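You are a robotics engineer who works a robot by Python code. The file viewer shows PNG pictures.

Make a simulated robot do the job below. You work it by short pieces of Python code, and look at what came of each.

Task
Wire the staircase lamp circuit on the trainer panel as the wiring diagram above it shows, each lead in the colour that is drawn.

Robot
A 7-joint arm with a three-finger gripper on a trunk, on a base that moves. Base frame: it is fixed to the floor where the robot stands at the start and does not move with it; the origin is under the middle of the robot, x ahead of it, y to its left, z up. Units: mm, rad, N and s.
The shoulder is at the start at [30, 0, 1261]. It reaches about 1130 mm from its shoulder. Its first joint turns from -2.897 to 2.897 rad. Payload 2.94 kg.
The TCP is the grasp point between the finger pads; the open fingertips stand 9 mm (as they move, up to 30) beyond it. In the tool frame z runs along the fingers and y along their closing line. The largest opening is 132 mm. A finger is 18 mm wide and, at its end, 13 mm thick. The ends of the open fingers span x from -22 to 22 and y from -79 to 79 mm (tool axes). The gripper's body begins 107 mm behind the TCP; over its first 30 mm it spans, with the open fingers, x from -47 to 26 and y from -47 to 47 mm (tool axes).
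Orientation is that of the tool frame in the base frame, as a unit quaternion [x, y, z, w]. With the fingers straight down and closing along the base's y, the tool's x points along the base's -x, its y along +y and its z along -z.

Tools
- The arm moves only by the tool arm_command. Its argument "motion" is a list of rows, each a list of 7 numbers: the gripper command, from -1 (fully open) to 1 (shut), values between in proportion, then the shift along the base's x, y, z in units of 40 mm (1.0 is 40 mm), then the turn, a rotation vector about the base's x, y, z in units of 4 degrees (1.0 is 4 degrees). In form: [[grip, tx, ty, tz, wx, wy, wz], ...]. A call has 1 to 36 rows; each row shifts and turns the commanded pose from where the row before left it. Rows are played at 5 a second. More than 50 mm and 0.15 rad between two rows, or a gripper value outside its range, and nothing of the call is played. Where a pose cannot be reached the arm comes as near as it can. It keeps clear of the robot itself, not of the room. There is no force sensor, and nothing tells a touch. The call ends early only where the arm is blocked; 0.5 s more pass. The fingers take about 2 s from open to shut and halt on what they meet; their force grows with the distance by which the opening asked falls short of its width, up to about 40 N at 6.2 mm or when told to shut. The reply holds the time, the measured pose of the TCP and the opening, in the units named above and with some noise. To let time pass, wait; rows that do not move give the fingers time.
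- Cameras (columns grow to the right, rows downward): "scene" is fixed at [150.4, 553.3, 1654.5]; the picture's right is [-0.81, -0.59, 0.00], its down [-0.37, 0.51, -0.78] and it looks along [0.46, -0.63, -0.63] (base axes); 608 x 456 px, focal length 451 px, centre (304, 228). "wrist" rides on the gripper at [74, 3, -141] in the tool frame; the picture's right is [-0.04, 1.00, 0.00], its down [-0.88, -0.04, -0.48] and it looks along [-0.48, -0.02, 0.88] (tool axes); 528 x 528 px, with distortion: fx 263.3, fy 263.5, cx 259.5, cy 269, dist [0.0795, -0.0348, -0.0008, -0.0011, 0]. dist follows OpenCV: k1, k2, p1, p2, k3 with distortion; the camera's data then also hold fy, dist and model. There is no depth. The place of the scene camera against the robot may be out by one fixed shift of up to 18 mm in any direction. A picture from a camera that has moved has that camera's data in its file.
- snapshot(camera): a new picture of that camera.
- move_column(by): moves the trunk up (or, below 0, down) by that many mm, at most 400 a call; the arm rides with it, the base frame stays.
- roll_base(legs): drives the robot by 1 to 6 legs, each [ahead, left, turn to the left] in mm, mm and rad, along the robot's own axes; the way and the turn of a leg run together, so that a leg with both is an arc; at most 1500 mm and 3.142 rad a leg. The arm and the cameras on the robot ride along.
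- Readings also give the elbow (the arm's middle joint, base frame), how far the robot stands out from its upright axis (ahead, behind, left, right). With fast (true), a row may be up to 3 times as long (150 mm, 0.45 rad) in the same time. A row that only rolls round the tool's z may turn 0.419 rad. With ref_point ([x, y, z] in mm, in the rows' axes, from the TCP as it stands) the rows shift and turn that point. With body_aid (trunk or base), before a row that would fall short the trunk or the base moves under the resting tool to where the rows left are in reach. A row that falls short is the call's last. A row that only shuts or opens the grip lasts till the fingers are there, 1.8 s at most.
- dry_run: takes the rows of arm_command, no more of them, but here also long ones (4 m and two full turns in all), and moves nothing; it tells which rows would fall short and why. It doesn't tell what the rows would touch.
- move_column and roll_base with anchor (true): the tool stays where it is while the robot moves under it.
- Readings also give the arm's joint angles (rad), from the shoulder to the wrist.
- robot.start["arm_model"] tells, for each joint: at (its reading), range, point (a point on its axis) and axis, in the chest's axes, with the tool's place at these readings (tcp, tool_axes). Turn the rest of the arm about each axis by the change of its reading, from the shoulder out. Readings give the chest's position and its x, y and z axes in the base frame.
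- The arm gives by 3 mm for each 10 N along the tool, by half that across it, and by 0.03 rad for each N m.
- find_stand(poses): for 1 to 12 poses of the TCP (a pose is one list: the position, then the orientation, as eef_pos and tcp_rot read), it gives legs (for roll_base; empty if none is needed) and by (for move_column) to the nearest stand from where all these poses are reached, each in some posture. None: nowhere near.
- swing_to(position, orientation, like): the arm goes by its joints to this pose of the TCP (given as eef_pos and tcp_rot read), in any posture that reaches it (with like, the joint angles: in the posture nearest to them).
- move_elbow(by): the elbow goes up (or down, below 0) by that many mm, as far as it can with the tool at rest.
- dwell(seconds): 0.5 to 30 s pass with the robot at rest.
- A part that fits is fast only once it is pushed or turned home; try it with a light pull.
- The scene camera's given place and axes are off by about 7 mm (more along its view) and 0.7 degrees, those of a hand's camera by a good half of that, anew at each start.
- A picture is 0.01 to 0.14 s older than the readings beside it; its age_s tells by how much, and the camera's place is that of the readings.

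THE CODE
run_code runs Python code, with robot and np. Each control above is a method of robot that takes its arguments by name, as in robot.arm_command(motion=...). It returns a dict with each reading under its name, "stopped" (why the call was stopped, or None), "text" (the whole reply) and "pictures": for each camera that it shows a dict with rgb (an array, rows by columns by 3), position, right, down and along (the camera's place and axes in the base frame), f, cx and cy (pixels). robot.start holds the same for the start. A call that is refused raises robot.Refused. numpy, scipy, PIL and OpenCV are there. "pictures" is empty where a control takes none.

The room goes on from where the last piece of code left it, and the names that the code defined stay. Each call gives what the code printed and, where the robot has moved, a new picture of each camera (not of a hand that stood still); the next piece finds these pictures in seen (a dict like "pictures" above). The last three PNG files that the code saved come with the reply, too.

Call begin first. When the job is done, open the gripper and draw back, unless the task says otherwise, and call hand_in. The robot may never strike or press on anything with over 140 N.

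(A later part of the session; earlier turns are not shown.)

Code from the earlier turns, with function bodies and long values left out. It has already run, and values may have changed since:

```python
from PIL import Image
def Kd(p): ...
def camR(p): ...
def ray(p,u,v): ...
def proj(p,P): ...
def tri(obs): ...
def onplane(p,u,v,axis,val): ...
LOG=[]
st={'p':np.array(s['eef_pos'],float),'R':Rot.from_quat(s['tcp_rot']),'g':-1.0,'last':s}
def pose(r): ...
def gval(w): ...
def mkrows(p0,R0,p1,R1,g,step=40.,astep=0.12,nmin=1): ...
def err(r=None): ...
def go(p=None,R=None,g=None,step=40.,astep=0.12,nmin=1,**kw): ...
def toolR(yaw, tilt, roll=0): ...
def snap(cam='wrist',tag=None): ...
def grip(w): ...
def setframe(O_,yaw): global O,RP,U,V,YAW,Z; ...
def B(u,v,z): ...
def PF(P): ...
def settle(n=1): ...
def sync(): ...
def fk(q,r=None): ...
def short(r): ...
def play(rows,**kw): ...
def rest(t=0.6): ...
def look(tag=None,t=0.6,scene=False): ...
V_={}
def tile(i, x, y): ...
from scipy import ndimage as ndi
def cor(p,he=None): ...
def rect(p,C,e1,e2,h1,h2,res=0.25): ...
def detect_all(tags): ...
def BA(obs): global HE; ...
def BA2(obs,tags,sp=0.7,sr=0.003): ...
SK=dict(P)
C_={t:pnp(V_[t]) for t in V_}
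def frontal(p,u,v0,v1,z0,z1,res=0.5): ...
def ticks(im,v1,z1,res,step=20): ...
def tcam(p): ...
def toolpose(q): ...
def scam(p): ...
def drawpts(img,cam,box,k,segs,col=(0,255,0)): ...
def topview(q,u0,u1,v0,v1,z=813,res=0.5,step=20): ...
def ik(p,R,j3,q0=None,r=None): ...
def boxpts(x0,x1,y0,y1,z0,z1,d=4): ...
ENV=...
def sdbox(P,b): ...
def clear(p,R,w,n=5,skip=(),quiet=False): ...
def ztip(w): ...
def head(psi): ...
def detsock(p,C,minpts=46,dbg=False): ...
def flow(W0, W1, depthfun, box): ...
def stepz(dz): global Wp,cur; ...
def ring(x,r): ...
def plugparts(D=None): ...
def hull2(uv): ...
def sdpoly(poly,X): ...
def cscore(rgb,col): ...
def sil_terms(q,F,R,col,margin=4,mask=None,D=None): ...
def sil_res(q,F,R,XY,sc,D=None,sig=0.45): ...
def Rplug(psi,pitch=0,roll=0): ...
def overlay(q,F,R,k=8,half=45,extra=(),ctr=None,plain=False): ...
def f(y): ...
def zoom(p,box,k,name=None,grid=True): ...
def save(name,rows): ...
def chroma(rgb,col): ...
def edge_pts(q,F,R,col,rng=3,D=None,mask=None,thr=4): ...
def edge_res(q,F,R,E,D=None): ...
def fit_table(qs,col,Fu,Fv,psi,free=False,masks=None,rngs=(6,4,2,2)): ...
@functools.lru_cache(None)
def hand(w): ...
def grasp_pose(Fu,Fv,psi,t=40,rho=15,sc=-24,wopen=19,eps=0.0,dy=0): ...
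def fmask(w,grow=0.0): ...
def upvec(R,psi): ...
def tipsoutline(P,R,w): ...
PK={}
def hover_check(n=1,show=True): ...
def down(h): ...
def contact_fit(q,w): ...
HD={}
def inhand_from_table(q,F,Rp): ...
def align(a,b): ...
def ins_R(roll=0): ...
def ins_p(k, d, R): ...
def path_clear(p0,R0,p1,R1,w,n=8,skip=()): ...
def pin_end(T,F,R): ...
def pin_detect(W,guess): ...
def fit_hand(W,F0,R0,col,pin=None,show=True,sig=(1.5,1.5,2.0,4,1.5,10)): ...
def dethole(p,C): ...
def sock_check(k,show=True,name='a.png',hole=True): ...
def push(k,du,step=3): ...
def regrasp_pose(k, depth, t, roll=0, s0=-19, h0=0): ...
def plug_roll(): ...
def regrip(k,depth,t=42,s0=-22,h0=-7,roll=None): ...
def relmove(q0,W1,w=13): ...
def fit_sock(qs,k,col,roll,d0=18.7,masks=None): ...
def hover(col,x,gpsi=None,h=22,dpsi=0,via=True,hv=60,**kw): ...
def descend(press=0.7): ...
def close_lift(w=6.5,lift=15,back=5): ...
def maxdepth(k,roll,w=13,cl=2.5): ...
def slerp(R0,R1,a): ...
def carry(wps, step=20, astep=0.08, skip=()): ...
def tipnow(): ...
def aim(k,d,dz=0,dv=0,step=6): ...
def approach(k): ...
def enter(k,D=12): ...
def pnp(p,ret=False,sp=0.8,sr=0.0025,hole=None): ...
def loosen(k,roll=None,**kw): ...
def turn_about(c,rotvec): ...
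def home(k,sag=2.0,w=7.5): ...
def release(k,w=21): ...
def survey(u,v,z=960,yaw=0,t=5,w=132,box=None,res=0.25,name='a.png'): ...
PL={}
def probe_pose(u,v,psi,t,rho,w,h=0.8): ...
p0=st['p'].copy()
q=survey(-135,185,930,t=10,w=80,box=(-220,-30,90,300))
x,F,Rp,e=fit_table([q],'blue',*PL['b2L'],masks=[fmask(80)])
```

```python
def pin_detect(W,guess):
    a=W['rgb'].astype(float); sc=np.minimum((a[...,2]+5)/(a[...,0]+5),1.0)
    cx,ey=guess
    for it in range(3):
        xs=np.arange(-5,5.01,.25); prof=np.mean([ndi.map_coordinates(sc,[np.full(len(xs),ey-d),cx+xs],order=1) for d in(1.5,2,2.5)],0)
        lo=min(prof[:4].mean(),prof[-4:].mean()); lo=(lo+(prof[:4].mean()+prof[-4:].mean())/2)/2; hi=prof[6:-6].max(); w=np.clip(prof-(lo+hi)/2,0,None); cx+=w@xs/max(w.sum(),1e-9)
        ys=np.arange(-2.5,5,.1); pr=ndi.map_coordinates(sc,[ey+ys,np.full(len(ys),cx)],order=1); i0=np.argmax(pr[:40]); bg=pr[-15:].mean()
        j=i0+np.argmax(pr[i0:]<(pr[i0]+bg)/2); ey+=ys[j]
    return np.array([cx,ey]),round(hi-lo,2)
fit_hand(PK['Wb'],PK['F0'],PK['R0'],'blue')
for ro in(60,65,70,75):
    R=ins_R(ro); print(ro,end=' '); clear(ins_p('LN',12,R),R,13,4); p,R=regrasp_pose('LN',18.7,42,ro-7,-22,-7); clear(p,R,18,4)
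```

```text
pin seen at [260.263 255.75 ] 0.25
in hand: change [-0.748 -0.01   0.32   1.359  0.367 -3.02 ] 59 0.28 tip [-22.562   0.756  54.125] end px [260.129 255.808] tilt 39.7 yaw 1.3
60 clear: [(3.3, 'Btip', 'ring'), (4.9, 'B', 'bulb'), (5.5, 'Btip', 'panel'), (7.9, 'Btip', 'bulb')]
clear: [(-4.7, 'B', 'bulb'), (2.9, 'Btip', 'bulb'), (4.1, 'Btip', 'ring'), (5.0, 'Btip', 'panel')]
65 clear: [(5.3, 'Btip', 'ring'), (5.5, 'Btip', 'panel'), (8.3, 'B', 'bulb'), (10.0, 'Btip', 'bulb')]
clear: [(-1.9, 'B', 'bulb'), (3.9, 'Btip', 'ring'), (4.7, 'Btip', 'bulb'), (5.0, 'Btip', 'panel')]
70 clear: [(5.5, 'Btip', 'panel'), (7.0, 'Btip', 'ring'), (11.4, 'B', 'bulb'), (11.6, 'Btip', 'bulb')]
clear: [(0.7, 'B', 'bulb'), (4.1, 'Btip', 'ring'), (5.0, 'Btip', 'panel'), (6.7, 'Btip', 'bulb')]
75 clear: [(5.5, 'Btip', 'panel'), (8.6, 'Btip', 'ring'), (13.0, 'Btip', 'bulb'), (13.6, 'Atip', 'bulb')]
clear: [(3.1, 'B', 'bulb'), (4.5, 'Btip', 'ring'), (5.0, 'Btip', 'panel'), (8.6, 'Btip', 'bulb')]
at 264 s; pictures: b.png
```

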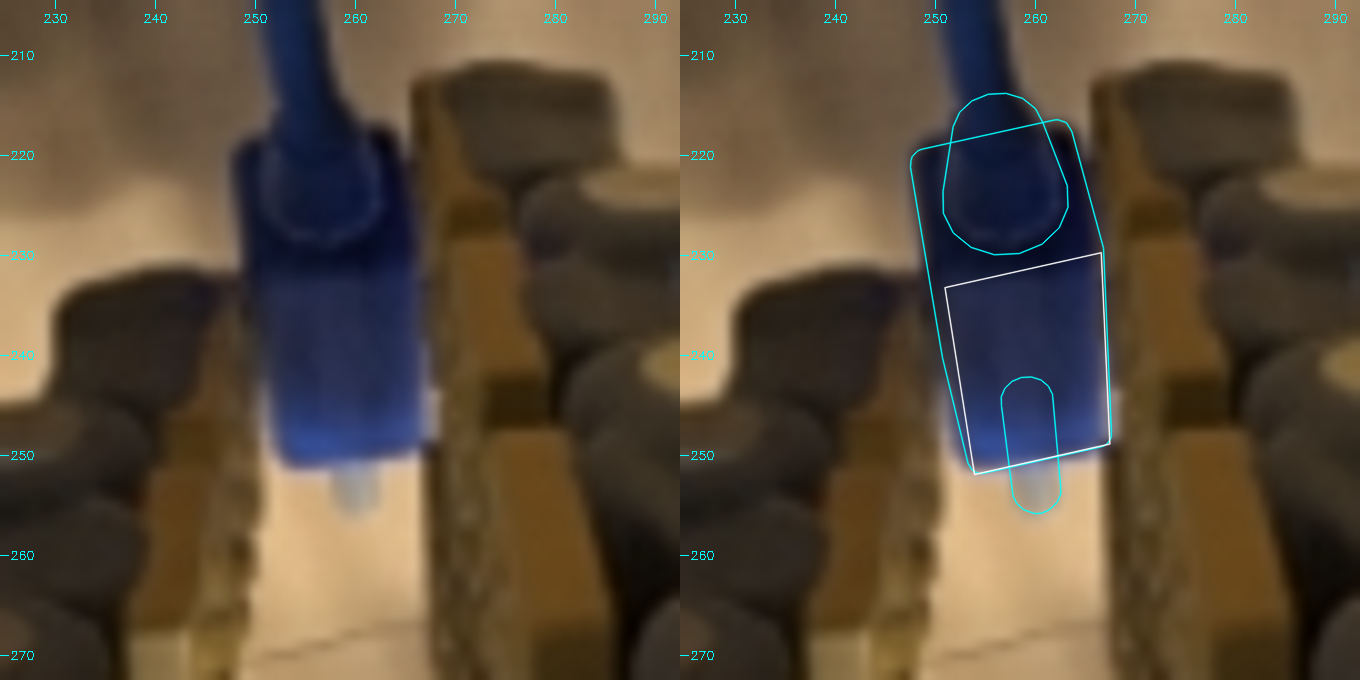

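```python
Ri=ins_R(75);R0_=st['R'];c=PF(SK['LN']); print(tipnow())
carry([((-85,265,850),slerp(R0_,Ri,0.1)),((-70,290,870),slerp(R0_,Ri,0.4)),((-55,240,876),slerp(R0_,Ri,0.85)),((-50,c[1],c[2]),Ri),((-28,c[1],c[2]),Ri)])
HD['k']='LN'; W=sock_check('LN')
```

```text
[-84.32  227.928 821.047]
path [15.7, 23.1, 31.6, 35.9, 21.2]
[0.229, 0.593, 0.524, 1.211, 1.887, 0.958, -0.953] 12.7
SL,SN,SE,LL,LN | tip-socket [-27.99   3.73  -0.62] axis [0.1 0.2] tip off [ 0.   3.7 -0.6] w 12.7
at 271 s; pictures: scene, wrist, a.png
```

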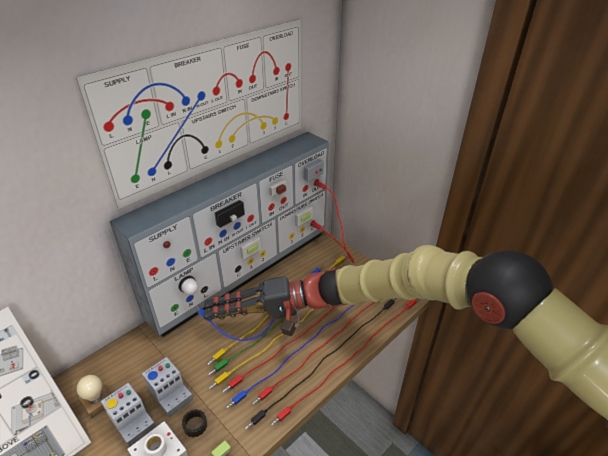

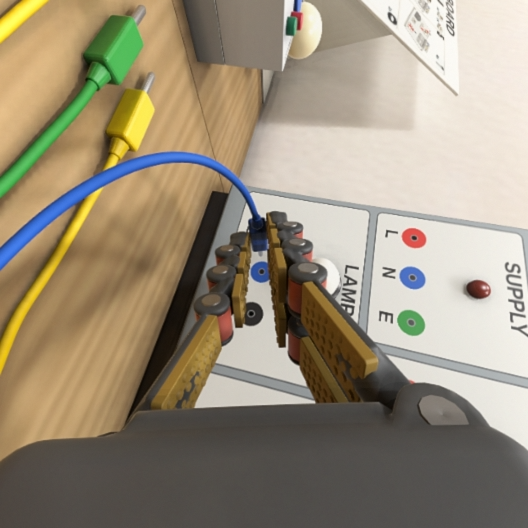

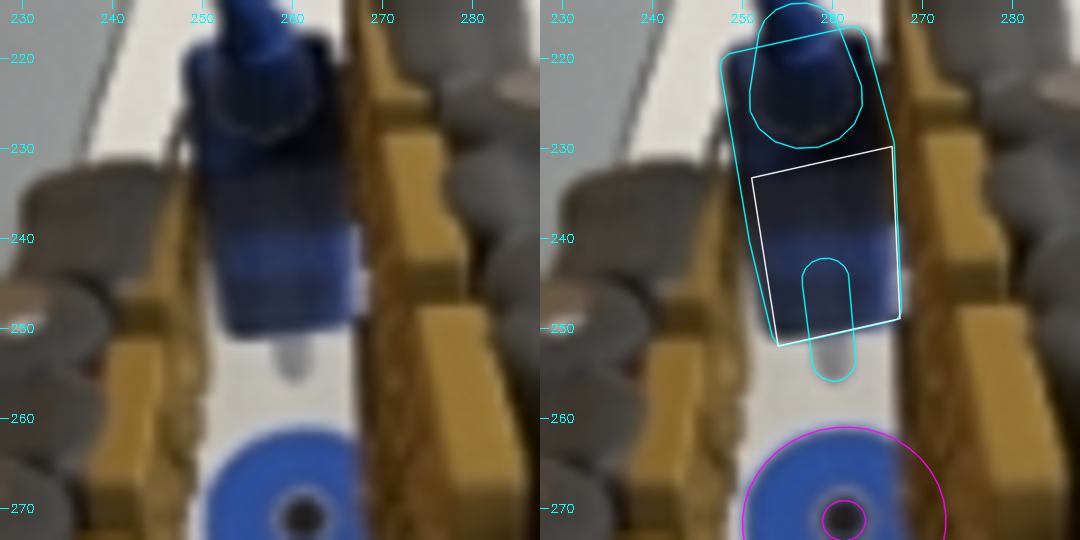

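```python
approach('LN'); ia=np.array(Image.open('a.png'))[-540:]
assert np.hypot(*HD['e'][1:])<1.0
enter('LN',12.5); ib=np.array(Image.open('a.png')); save('a.png',[ia,ib[:540],ib[-540:]])
```

```text
SL,SN,SE,LN | tip-socket [-13.27   0.47   0.05] axis [0.1 0.2] tip off [-0.3  4.2 -0.6] w 12.7
SL,SN,SE,LN | tip-socket [-7.33 -0.07  0.25] axis [0.  0.2] tip off [ 0.4  4.1 -0.3] w 12.7
SL,SN,SE | tip-socket [-3.   -0.15  0.43] axis [0.  0.4] tip off [0.4 4.  0.1] w 12.7
SL,SN,SE | tip-socket [ 0.83  0.12 -0.18] axis [-0.1  0.3] tip off [ 0.2  4.1 -0.1] w 12.7
SL,SN,SE | tip-socket [4.8  0.44 0.12] axis [0.2 0.3] tip off [0.7 4.4 0.2] w 12.7
SL,SN,SE | tip-socket [6.26 0.44 0.02] axis [0.2 0.3] tip off [-1.3  4.4  0.1] w 12.7
SL,SN,SE,LE | tip-socket [10.42  0.35 -0.05] axis [0.2 0.4] tip off [-0.7  4.3  0.1] w 12.7
SL,SN,SE,LE | tip-socket [11.8   0.35  0.01] axis [0.3 0.2] tip off [-1.4  4.3  0.1] w 12.7
at 281 s; pictures: scene, wrist, a.png
```

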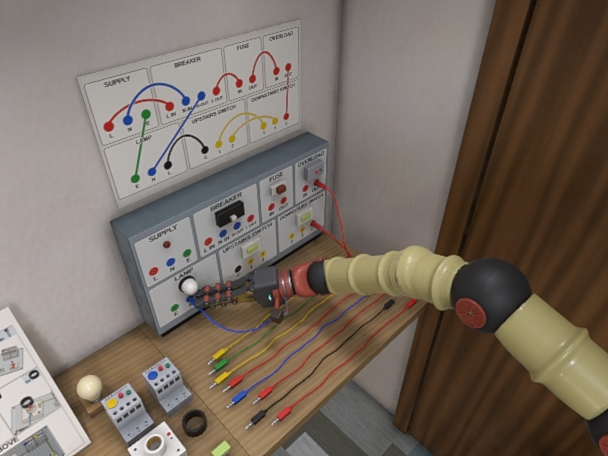

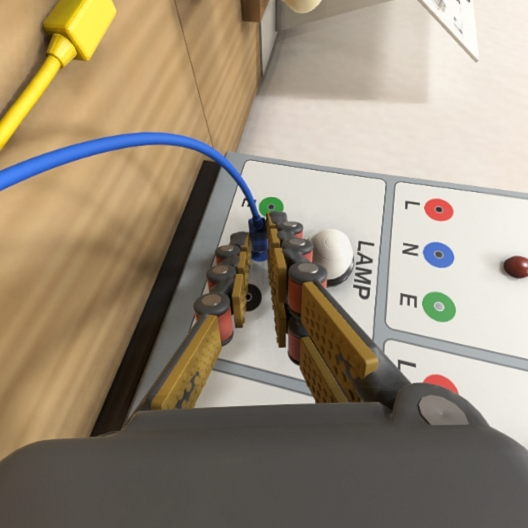

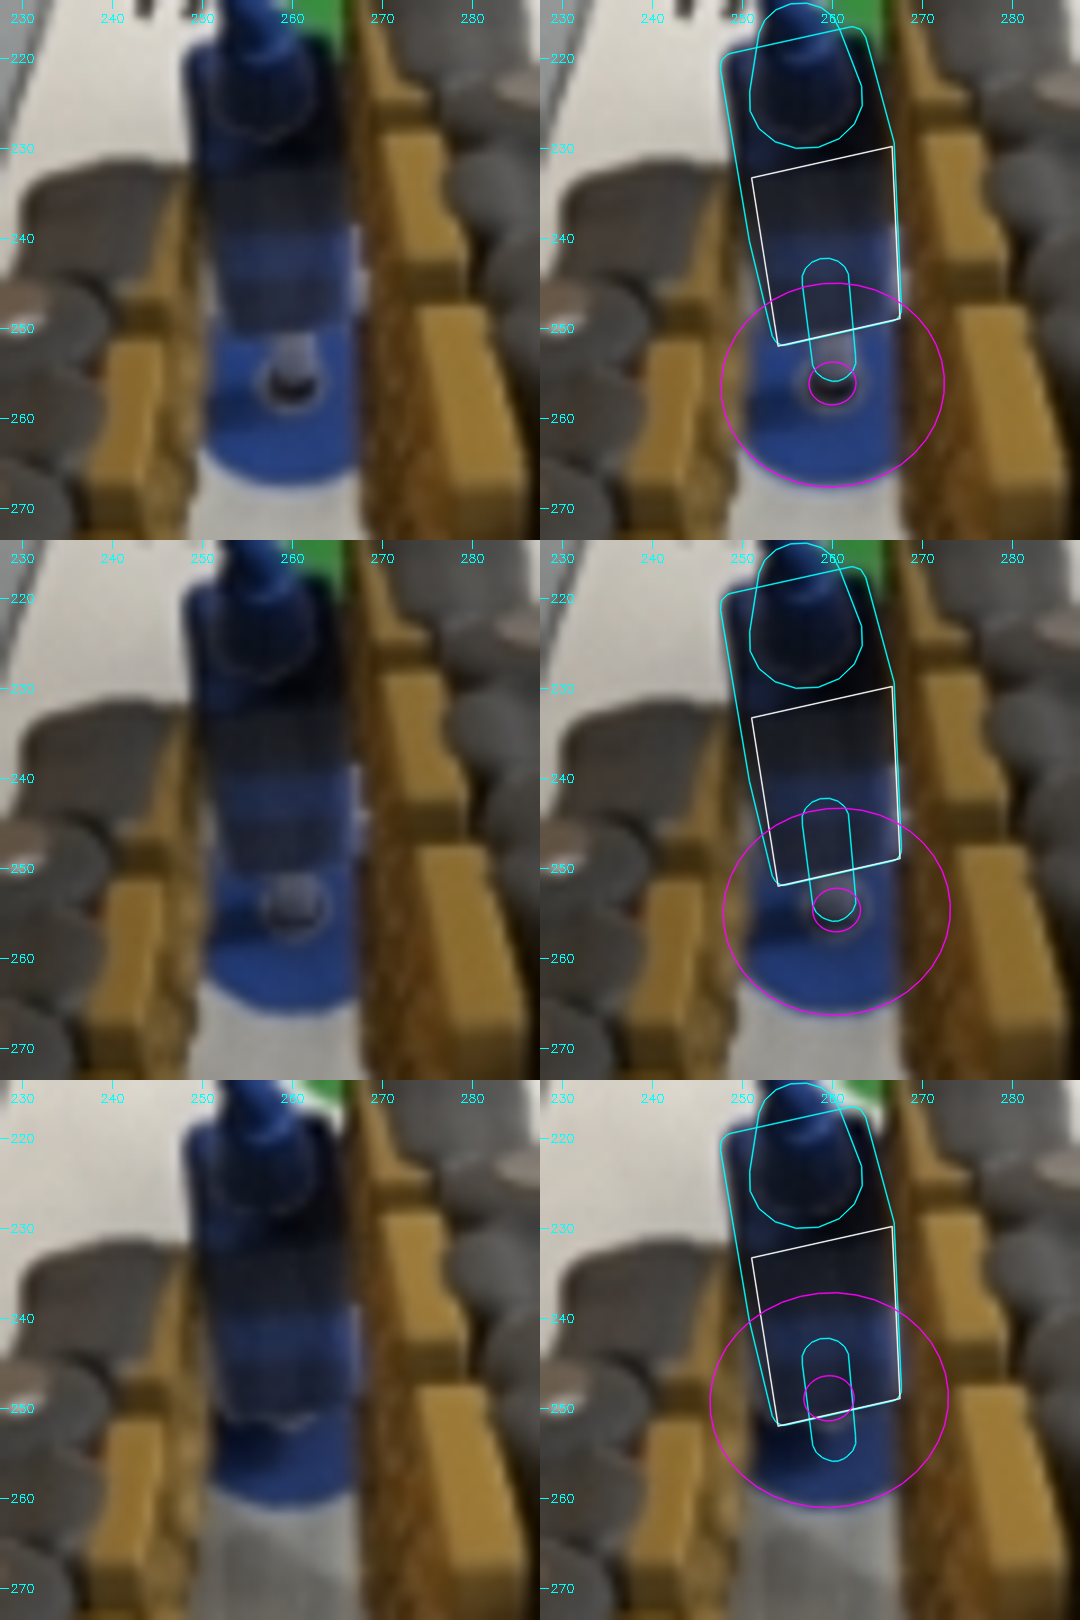

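```python
for ro,t,s0,h0 in((75,40,-23,-2),(75,40,-22,-7),(78,40,-23,-3),(80,42,-22,-5),(75,50,-20,-4)):
    p,R=regrasp_pose('LN',18.7,t,ro,s0,h0); print(ro,t,s0,h0,end=' '); clear(p,R,18,3)
loosen('LN',roll=77,t=40,s0=-23,h0=-4)
```

```text
75 40 -23 -2 clear: [(5.5, 'Btip', 'ring'), (5.5, 'Btip', 'panel'), (8.4, 'B', 'bulb')]
75 40 -22 -7 clear: [(4.5, 'Btip', 'panel'), (5.5, 'Btip', 'ring'), (6.2, 'B', 'bulb')]
78 40 -23 -3 clear: [(5.5, 'Btip', 'panel'), (6.1, 'Btip', 'ring'), (9.6, 'B', 'bulb')]
80 42 -22 -5 clear: [(5.0, 'Btip', 'panel'), (6.5, 'Btip', 'ring'), (9.5, 'B', 'bulb')]
75 50 -20 -4 clear: [(5.1, 'Btip', 'panel'), (5.5, 'Btip', 'ring'), (7.4, 'B', 'bulb')]
SL,SN,SE,LE,LL | tip-socket [11.39  0.21 -0.01] axis [0.1 0.2] tip off [-0.   4.2  0.1] w 17.8
roll 77 clear: [(6.1, 'Btip', 'panel'), (9.4, 'Btip', 'ring'), (12.2, 'B', 'bulb'), (14.4, 'Btip', 'bulb')]
SL,SN,SE,LL | tip-socket [11.98  0.17  0.1 ] axis [ 0.1 -0.1] tip off [0.2 4.4 0.3] w 17.8
at 285 s; pictures: scene, wrist, a.png
```

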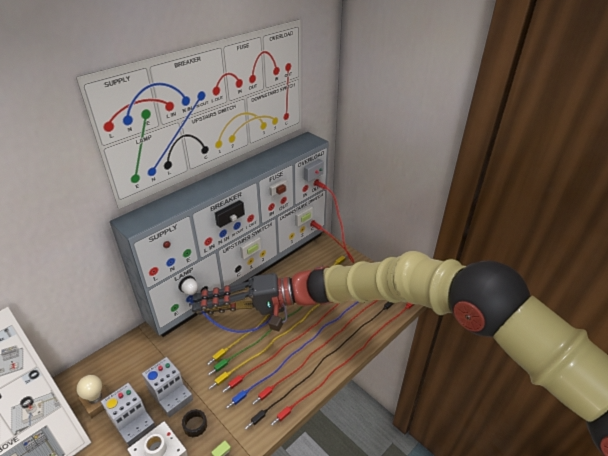

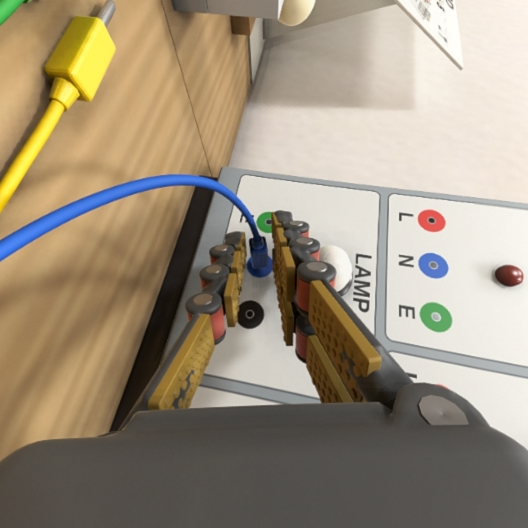

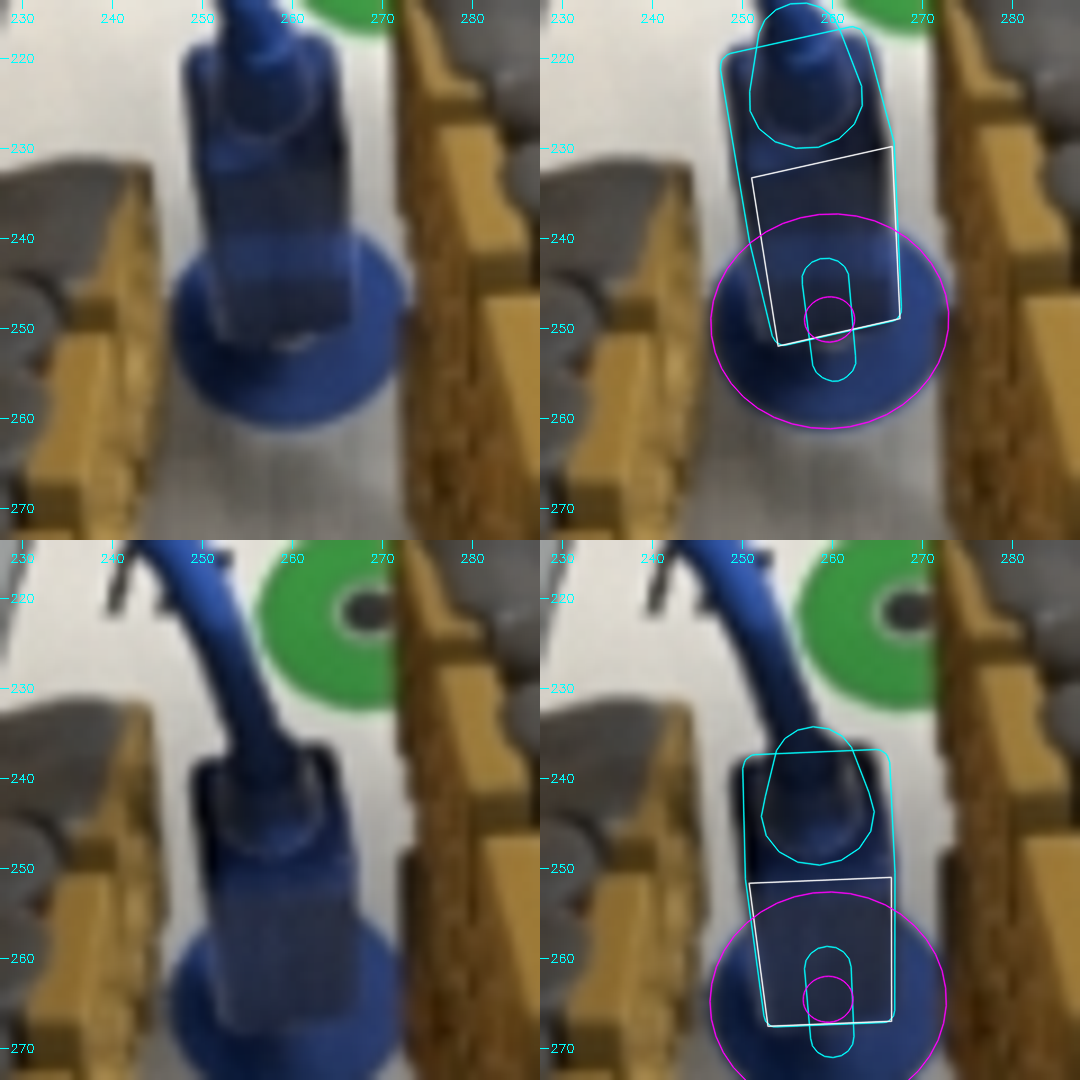

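```python
home('LN',0)
```

```text
SL,SN,SE | tip-socket [12.31 -0.41 -0.61] axis [-0.  -0.1] tip off [ 0.5  4.  -0.3] w 12.0
SL,SN,SE | tip-socket [18.83 -0.2  -0.42] axis [ 0.4 -0.2] tip off [-5.   4.2 -0.1] w 12.0
push log (asked, moved) [(3.0, np.float64(0.5)), (6.0, np.float64(2.2)), (8.0, np.float64(5.2)), (10.0, np.float64(6.4)), (12.0, np.float64(6.3))] depth 12.3 -> 18.6 18.8 pull moved 0.05 after -0.16 n 39
at 296 s; pictures: scene, wrist, a.png
```

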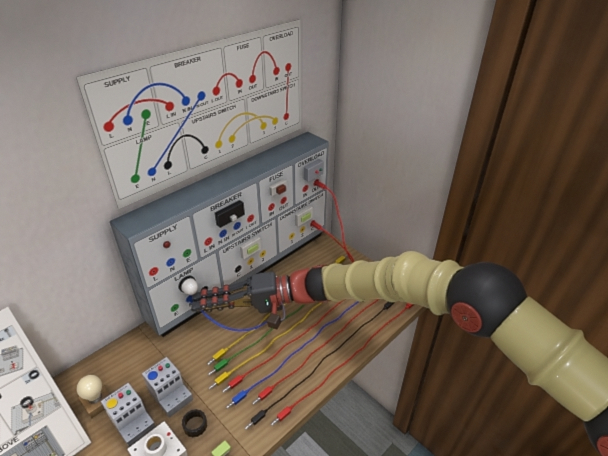

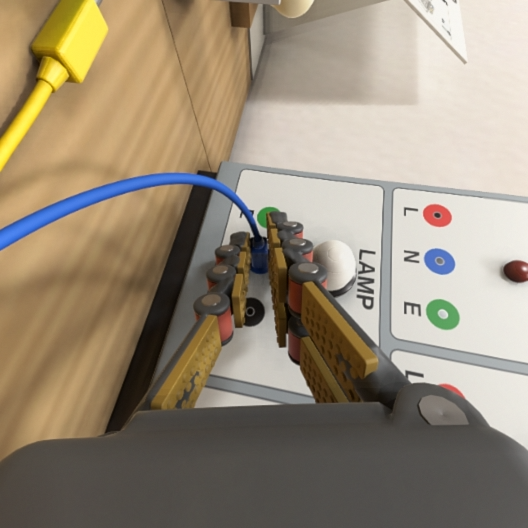

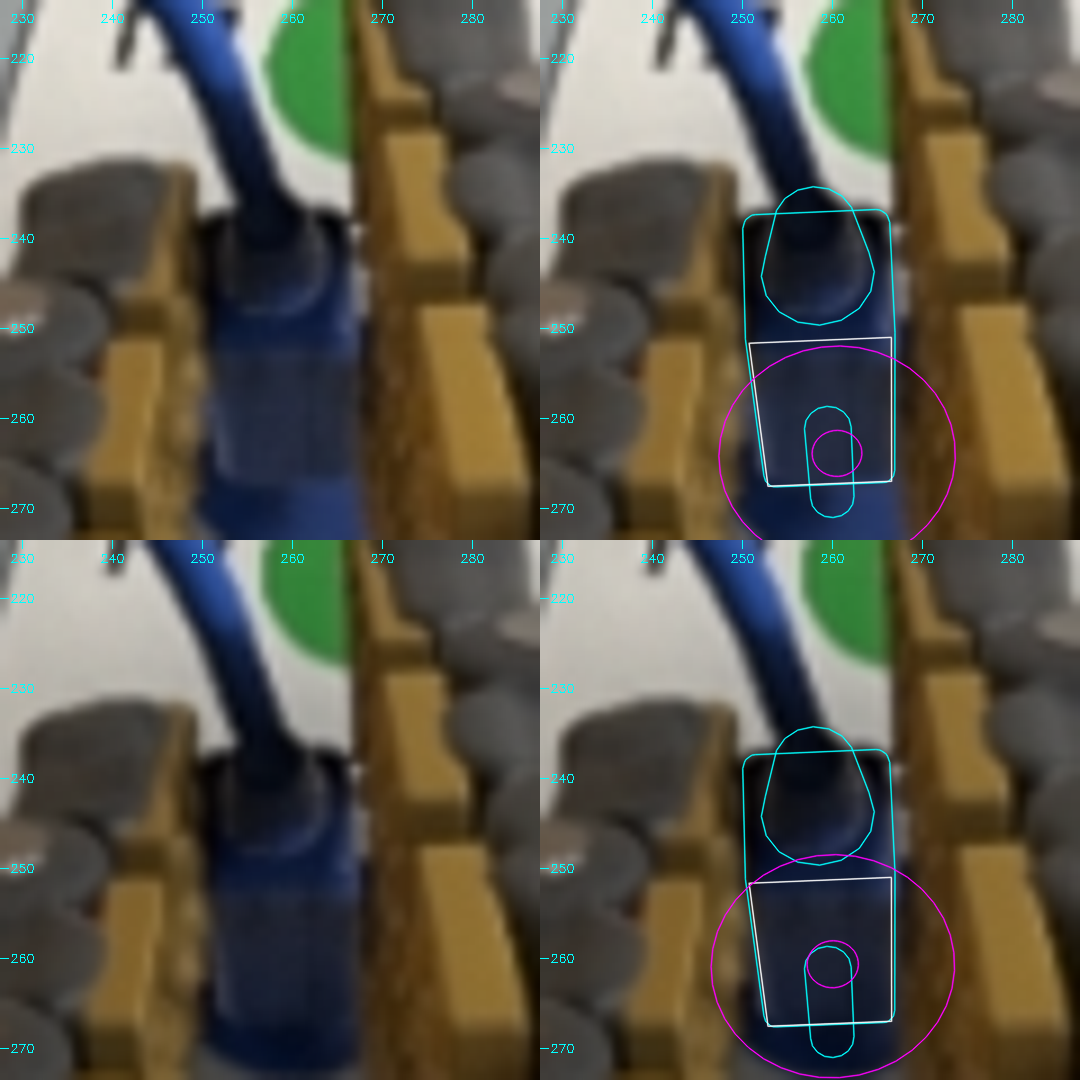

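```python
release('LN',19)
go(st['p']+Z*60-U*10)
q=survey(-150,-40,960,t=8,w=132,box=(-260,0,-280,300),res=0.5)
```

```text
retreat [5.5, 9.0, 13.3] [3.5, 24.5, 45.7]
['UC', 'U1', 'U2', 'D1', 'D2']
at 305 s; pictures: scene, wrist, a.png
```

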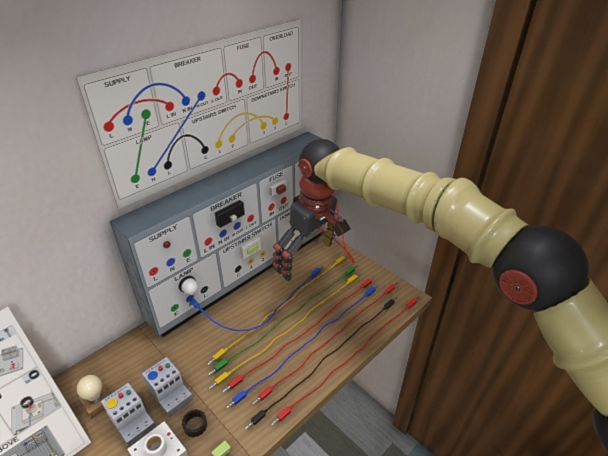

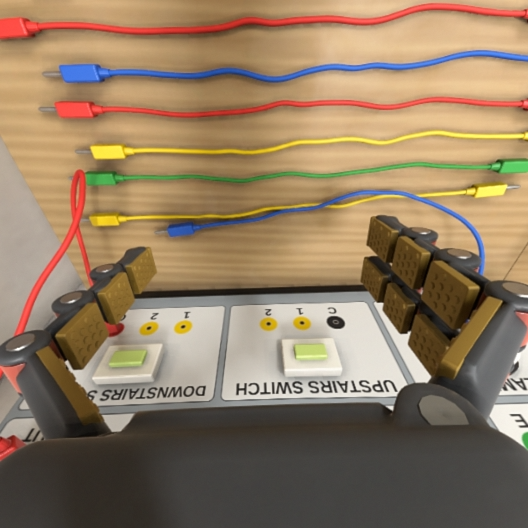

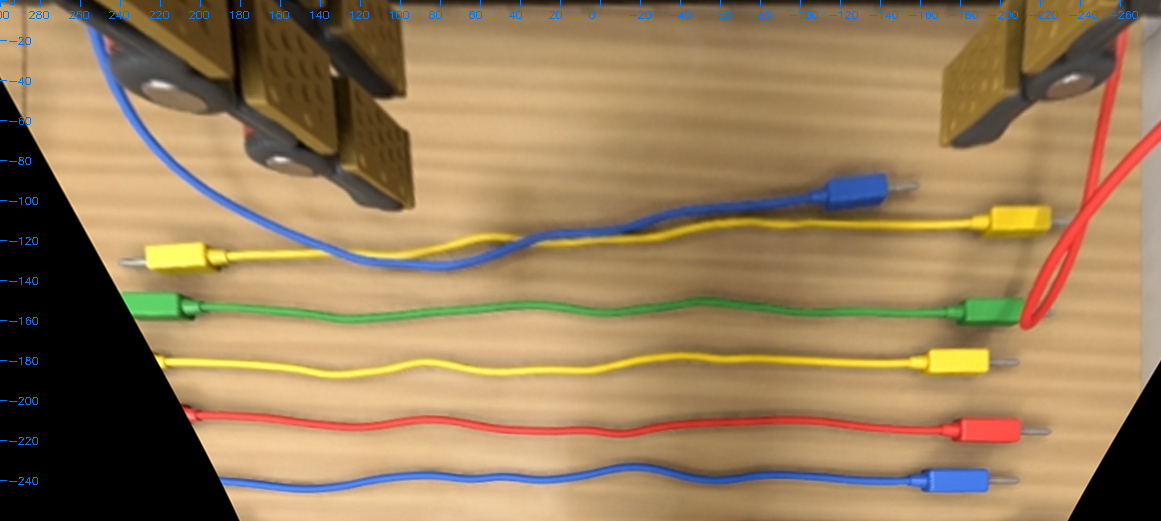

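```python
x,F,Rp,e=fit_table([q],'blue',-92,-143,-83,masks=[fmask(131)]); print(x,e)
hover('blue',tuple(x),t=36,rho=6,sc=-24.5,wopen=18,h=16)
descend()
```

```text
[ -92.002 -142.965  -82.897] (48, 0.14)
clear: [(55.2, 'palm', 'rkU'), (58.4, 'palm', 'swU'), (59.9, 'A', 'rkU'), (61.8, 'wrist', 'lever'), (62.7, 'A', 'swU')]
path [np.float64(15.912350325892362), 93.8, 97.9, 96.2, 92.7, 90.8, 83.6, 75.6, 67.6, 59.9, 59.9, 45.2, 30.6, 15.9]
[0.122, 0.815, 0.237, 0.862, -0.688, 1.159, 1.782] 18.2
sockets ['D1', 'D2'] fit [ -91.402 -143.259  -83.774] (58, 0.15) to go (fwd,left,up) [  2.523  -1.341 -14.472] rot [-0.025 -0.24  -0.953] off [ 2.3    2.504 -1.38 ] depth 4.7
sockets ['D1', 'D2'] fit [ -91.15  -143.439  -84.1  ] (60, 0.17) to go (fwd,left,up) [-0.637  0.263 -8.074] rot [-0.232 -0.151 -0.311] off [ 2.532  1.703 -1.333] depth 4.7
sockets ['D1', 'D2'] fit [ -91.361 -142.863  -84.294] (61, 0.24) to go (fwd,left,up) [-0.672 -0.145 -0.137] rot [-0.189 -0.011 -0.547] off [ 2.526  1.951 -0.523] depth 4.7
low was 0.2 fit [ -91.396 -142.592  -84.262] (61, 0.23) sc -23.7 thumb corner above axis 1.1
w 18.2
at 313 s; pictures: scene, wrist, a.png
```

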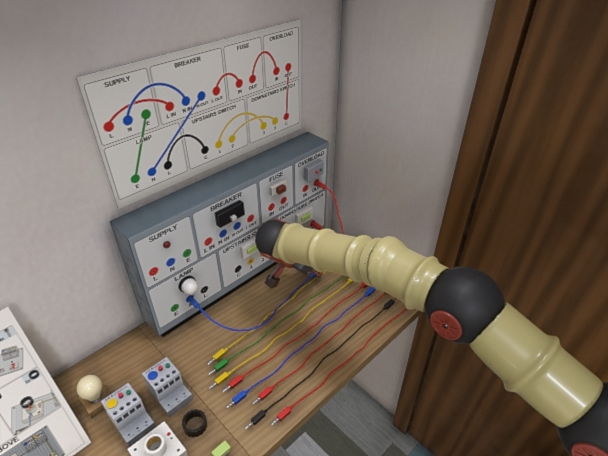

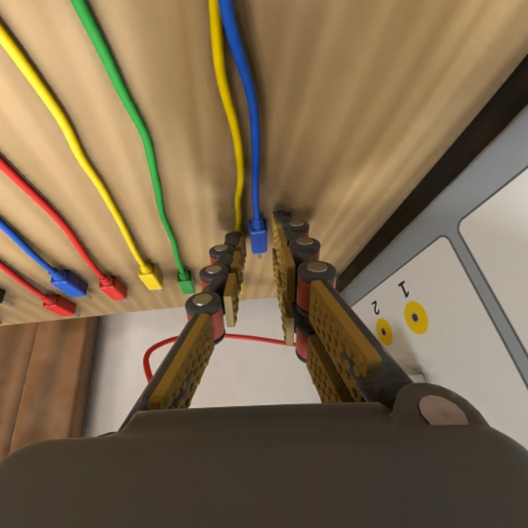

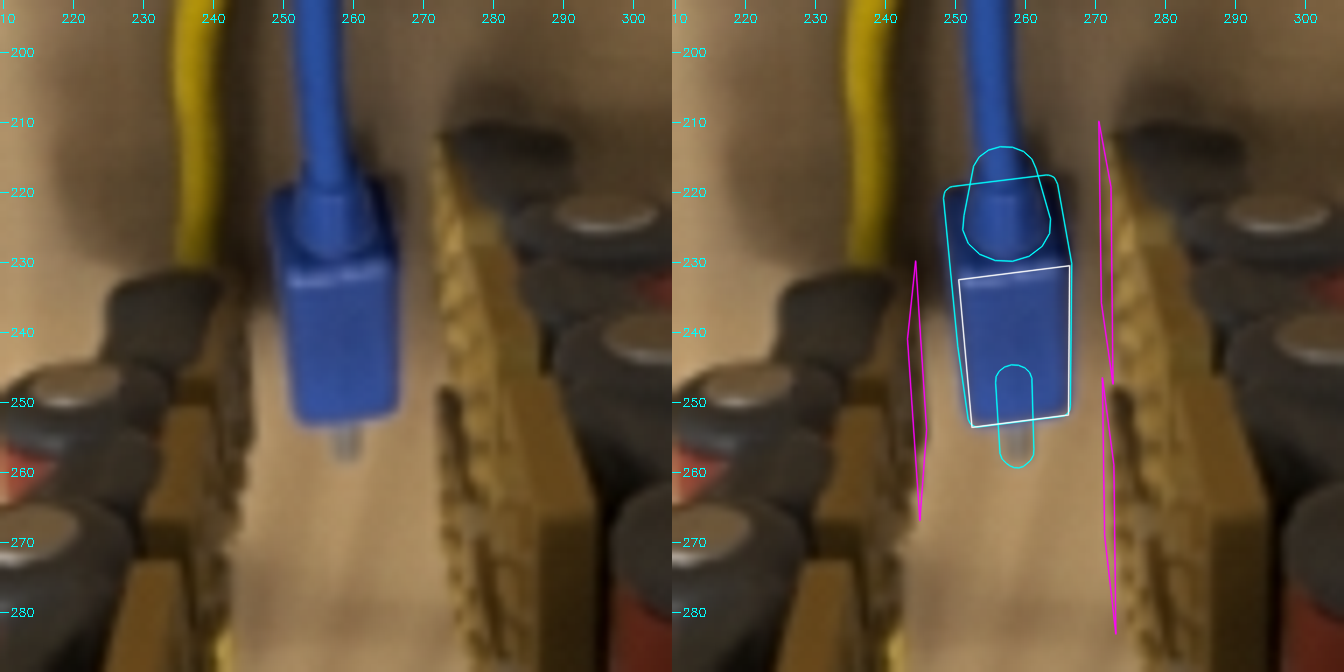

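```python
close_lift()
print({ro:maxdepth('BNO',ro) for ro in(-60,-50,-40,-30,-15,0,15,30,40,50,60)})
```

```text
w 12.4 12.4
pin seen at [258.324 258.751] 0.25
in hand: change [-0.335 -0.525 -0.239 -0.444  1.384 -2.02 ] 58 0.25 tip [-24.451  -0.868  52.406] end px [258.361 258.776] tilt 37.1 yaw -0.6
{-60: 11.1, -50: 14.0, -40: 14.9, -30: 7.9, -15: 2.3, 0: -0.4, 15: -1.5, 30: 2.3, 40: 1.7, 50: 1.9, 60: 3.5}
at 317 s; pictures: scene, wrist, b.png
```

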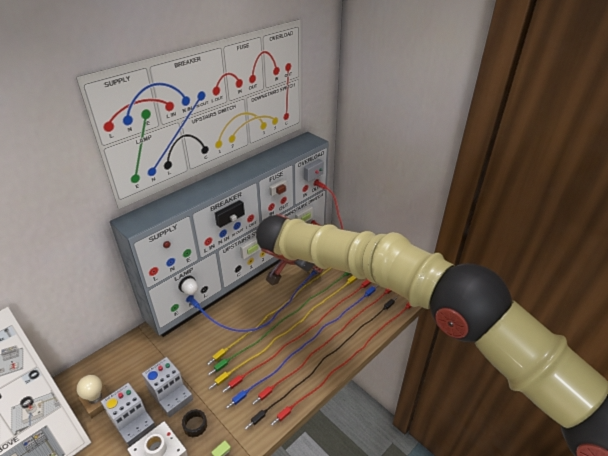

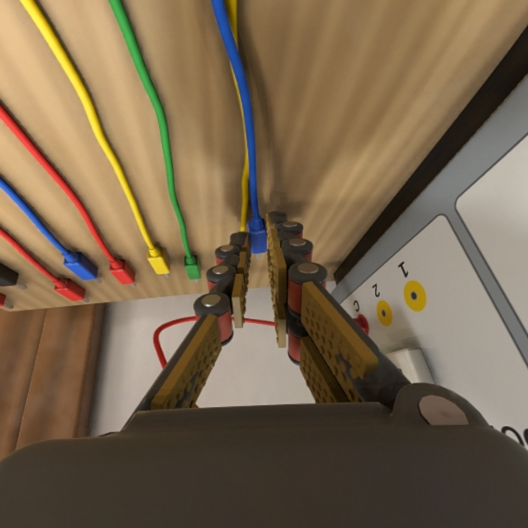

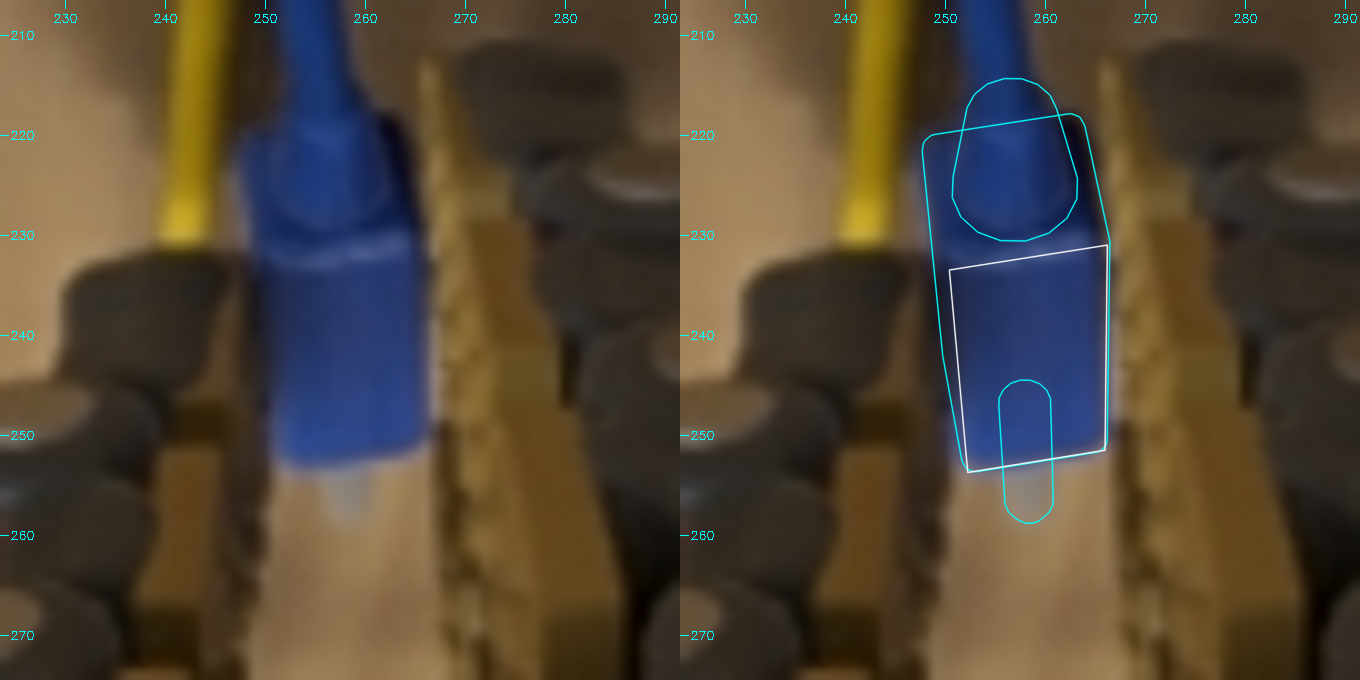

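```python
def drawenv(q,keys,box,k):
    a=zoom(q,box,k);box=np.array(box)
    for e in keys:
        b=ENV[e];c=[B(u,v,z) for u in b[:2] for v in b[2:4] for z in b[4:]]
        drawpts(a,q,box,k,[(c[i],c[j]) for i in range(8) for j in range(i) if bin(i^j).count('1')==1])
    return a
ims=[]
for q in (C_['c1'],C_['c0'],C_['c7'],pnp(V_['b1']) if 0 else pnp(LOG[2][2])):
    c=proj(q,B(-10,60,1055))[0].astype(int); ims.append(drawenv(q,['brk','lever'],(c[0]-50,c[1]-40,c[0]+50,c[1]+40),6))
save('a.png',[ims[:2],ims[2:]])
for ro in(-40,-45,-50,-55,60,70,80):
    R=ins_R(ro); print(ro,end=' '); clear(ins_p('BNO',12,R),R,13,4); p,R=regrasp_pose('BNO',18.7,42,ro-4,-22,-7); clear(p,R,18,4)
```

```text
-40 clear: [(5.5, 'T', 'lever'), (5.6, 'Btip', 'panel'), (7.0, 'Ttip', 'lever'), (7.1, 'Ttip', 'brk')]
clear: [(5.0, 'Btip', 'panel'), (12.6, 'Ttip', 'brk'), (13.4, 'T', 'brk'), (14.4, 'T', 'lever')]
-45 clear: [(5.0, 'T', 'lever'), (5.6, 'Btip', 'panel'), (5.7, 'Ttip', 'lever'), (7.0, 'Ttip', 'brk')]
clear: [(5.0, 'Btip', 'panel'), (11.9, 'Ttip', 'brk'), (13.3, 'T', 'lever'), (13.3, 'T', 'brk')]
-50 clear: [(4.2, 'T', 'lever'), (4.3, 'Ttip', 'lever'), (5.6, 'Btip', 'panel'), (7.0, 'Ttip', 'brk')]
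clear: [(5.0, 'Btip', 'panel'), (11.3, 'Ttip', 'brk'), (12.3, 'T', 'lever'), (13.2, 'T', 'brk')]
-55 clear: [(1.9, 'T', 'lever'), (4.7, 'Ttip', 'lever'), (5.6, 'Btip', 'panel'), (7.1, 'Ttip', 'brk')]
clear: [(5.0, 'Btip', 'panel'), (10.8, 'Ttip', 'brk'), (10.9, 'T', 'lever'), (13.2, 'T', 'brk')]
60 clear: [(-0.7, 'Btip', 'brk'), (5.6, 'Btip', 'panel'), (6.3, 'B', 'brk'), (15.7, 'Ttip', 'panel')]
clear: [(1.9, 'Btip', 'brk'), (3.0, 'B', 'brk'), (5.0, 'Btip', 'panel'), (13.4, 'B', 'lever')]
70 clear: [(3.8, 'Btip', 'brk'), (5.6, 'Btip', 'panel'), (11.3, 'B', 'brk'), (15.4, 'Atip', 'brk')]
clear: [(3.0, 'Btip', 'brk'), (3.4, 'B', 'brk'), (5.0, 'Btip', 'panel'), (14.7, 'Ttip', 'panel')]
80 clear: [(5.6, 'Btip', 'panel'), (7.8, 'Btip', 'brk'), (15.1, 'Atip', 'brk'), (15.7, 'Ttip', 'panel')]
clear: [(4.4, 'B', 'brk'), (5.0, 'Btip', 'panel'), (5.0, 'Btip', 'brk'), (14.7, 'Ttip', 'panel')]
at 317 s; pictures: a.png
```

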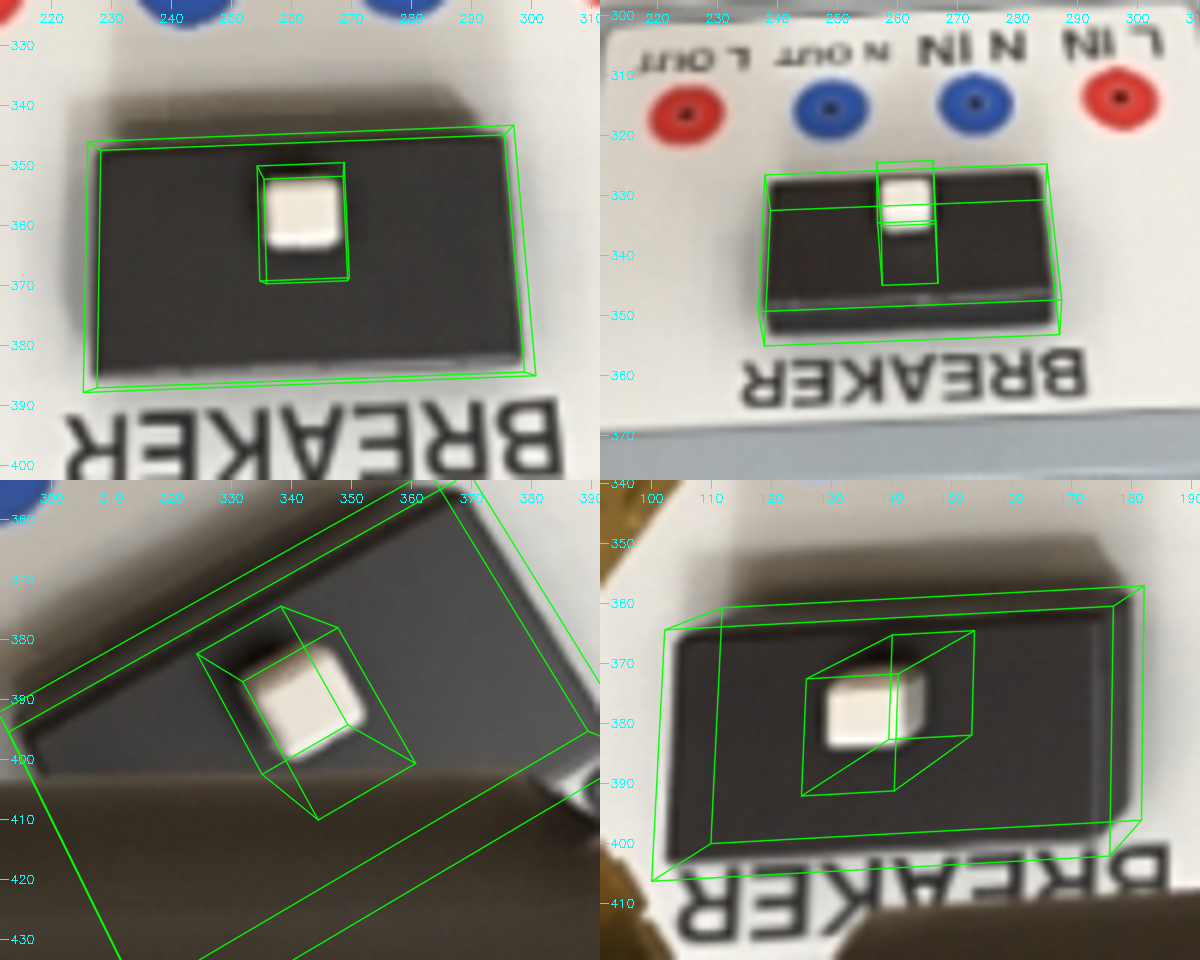

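```python
Ri=ins_R(-42);R0_=st['R'];c=PF(SK['BNO']); print(tipnow())
carry([((-88,-120,880),slerp(R0_,Ri,0.1)),((-55,-20,970),slerp(R0_,Ri,0.6)),((-45,c[1],c[2]),Ri),((-28,c[1],c[2]),Ri)])
HD['k']='BNO'; W=sock_check('BNO'); approach('BNO')
```

```text
[ -97.237 -163.28   822.324]
path [16.0, 49.4, 44.4, 32.1]
[-0.101, 0.55, 0.202, 1.112, -0.983, 0.93, 0.48] 12.4
FI,FO,OI,LL,UC,U1,D1,D2,BNO | tip-socket [-26.67   1.99  -1.84] axis [ 0.1 -0.3] tip off [ 1.3  2.  -1.8] w 12.4
FI,FO,OI,LL,UC,U1,D1,D2,BNO | tip-socket [-13.94   0.87   1.11] axis [ 0.1 -0.2] tip off [ 0.4  2.9 -0.7] w 12.4
FI,FO,OI,LL,UC,U1,D1,D2,BNO | tip-socket [-8.58 -0.24  0.14] axis [ 0.1 -0.2] tip off [-0.2  2.6 -0.6] w 12.4
BLO,FI,FO,OI,LL,UC,U1,D1,D2 | tip-socket [-2.69 -0.06  0.08] axis [ 0.1 -0.3] tip off [ 0.1  2.6 -0.5] w 12.4
at 328 s; pictures: scene, wrist, a.png
```

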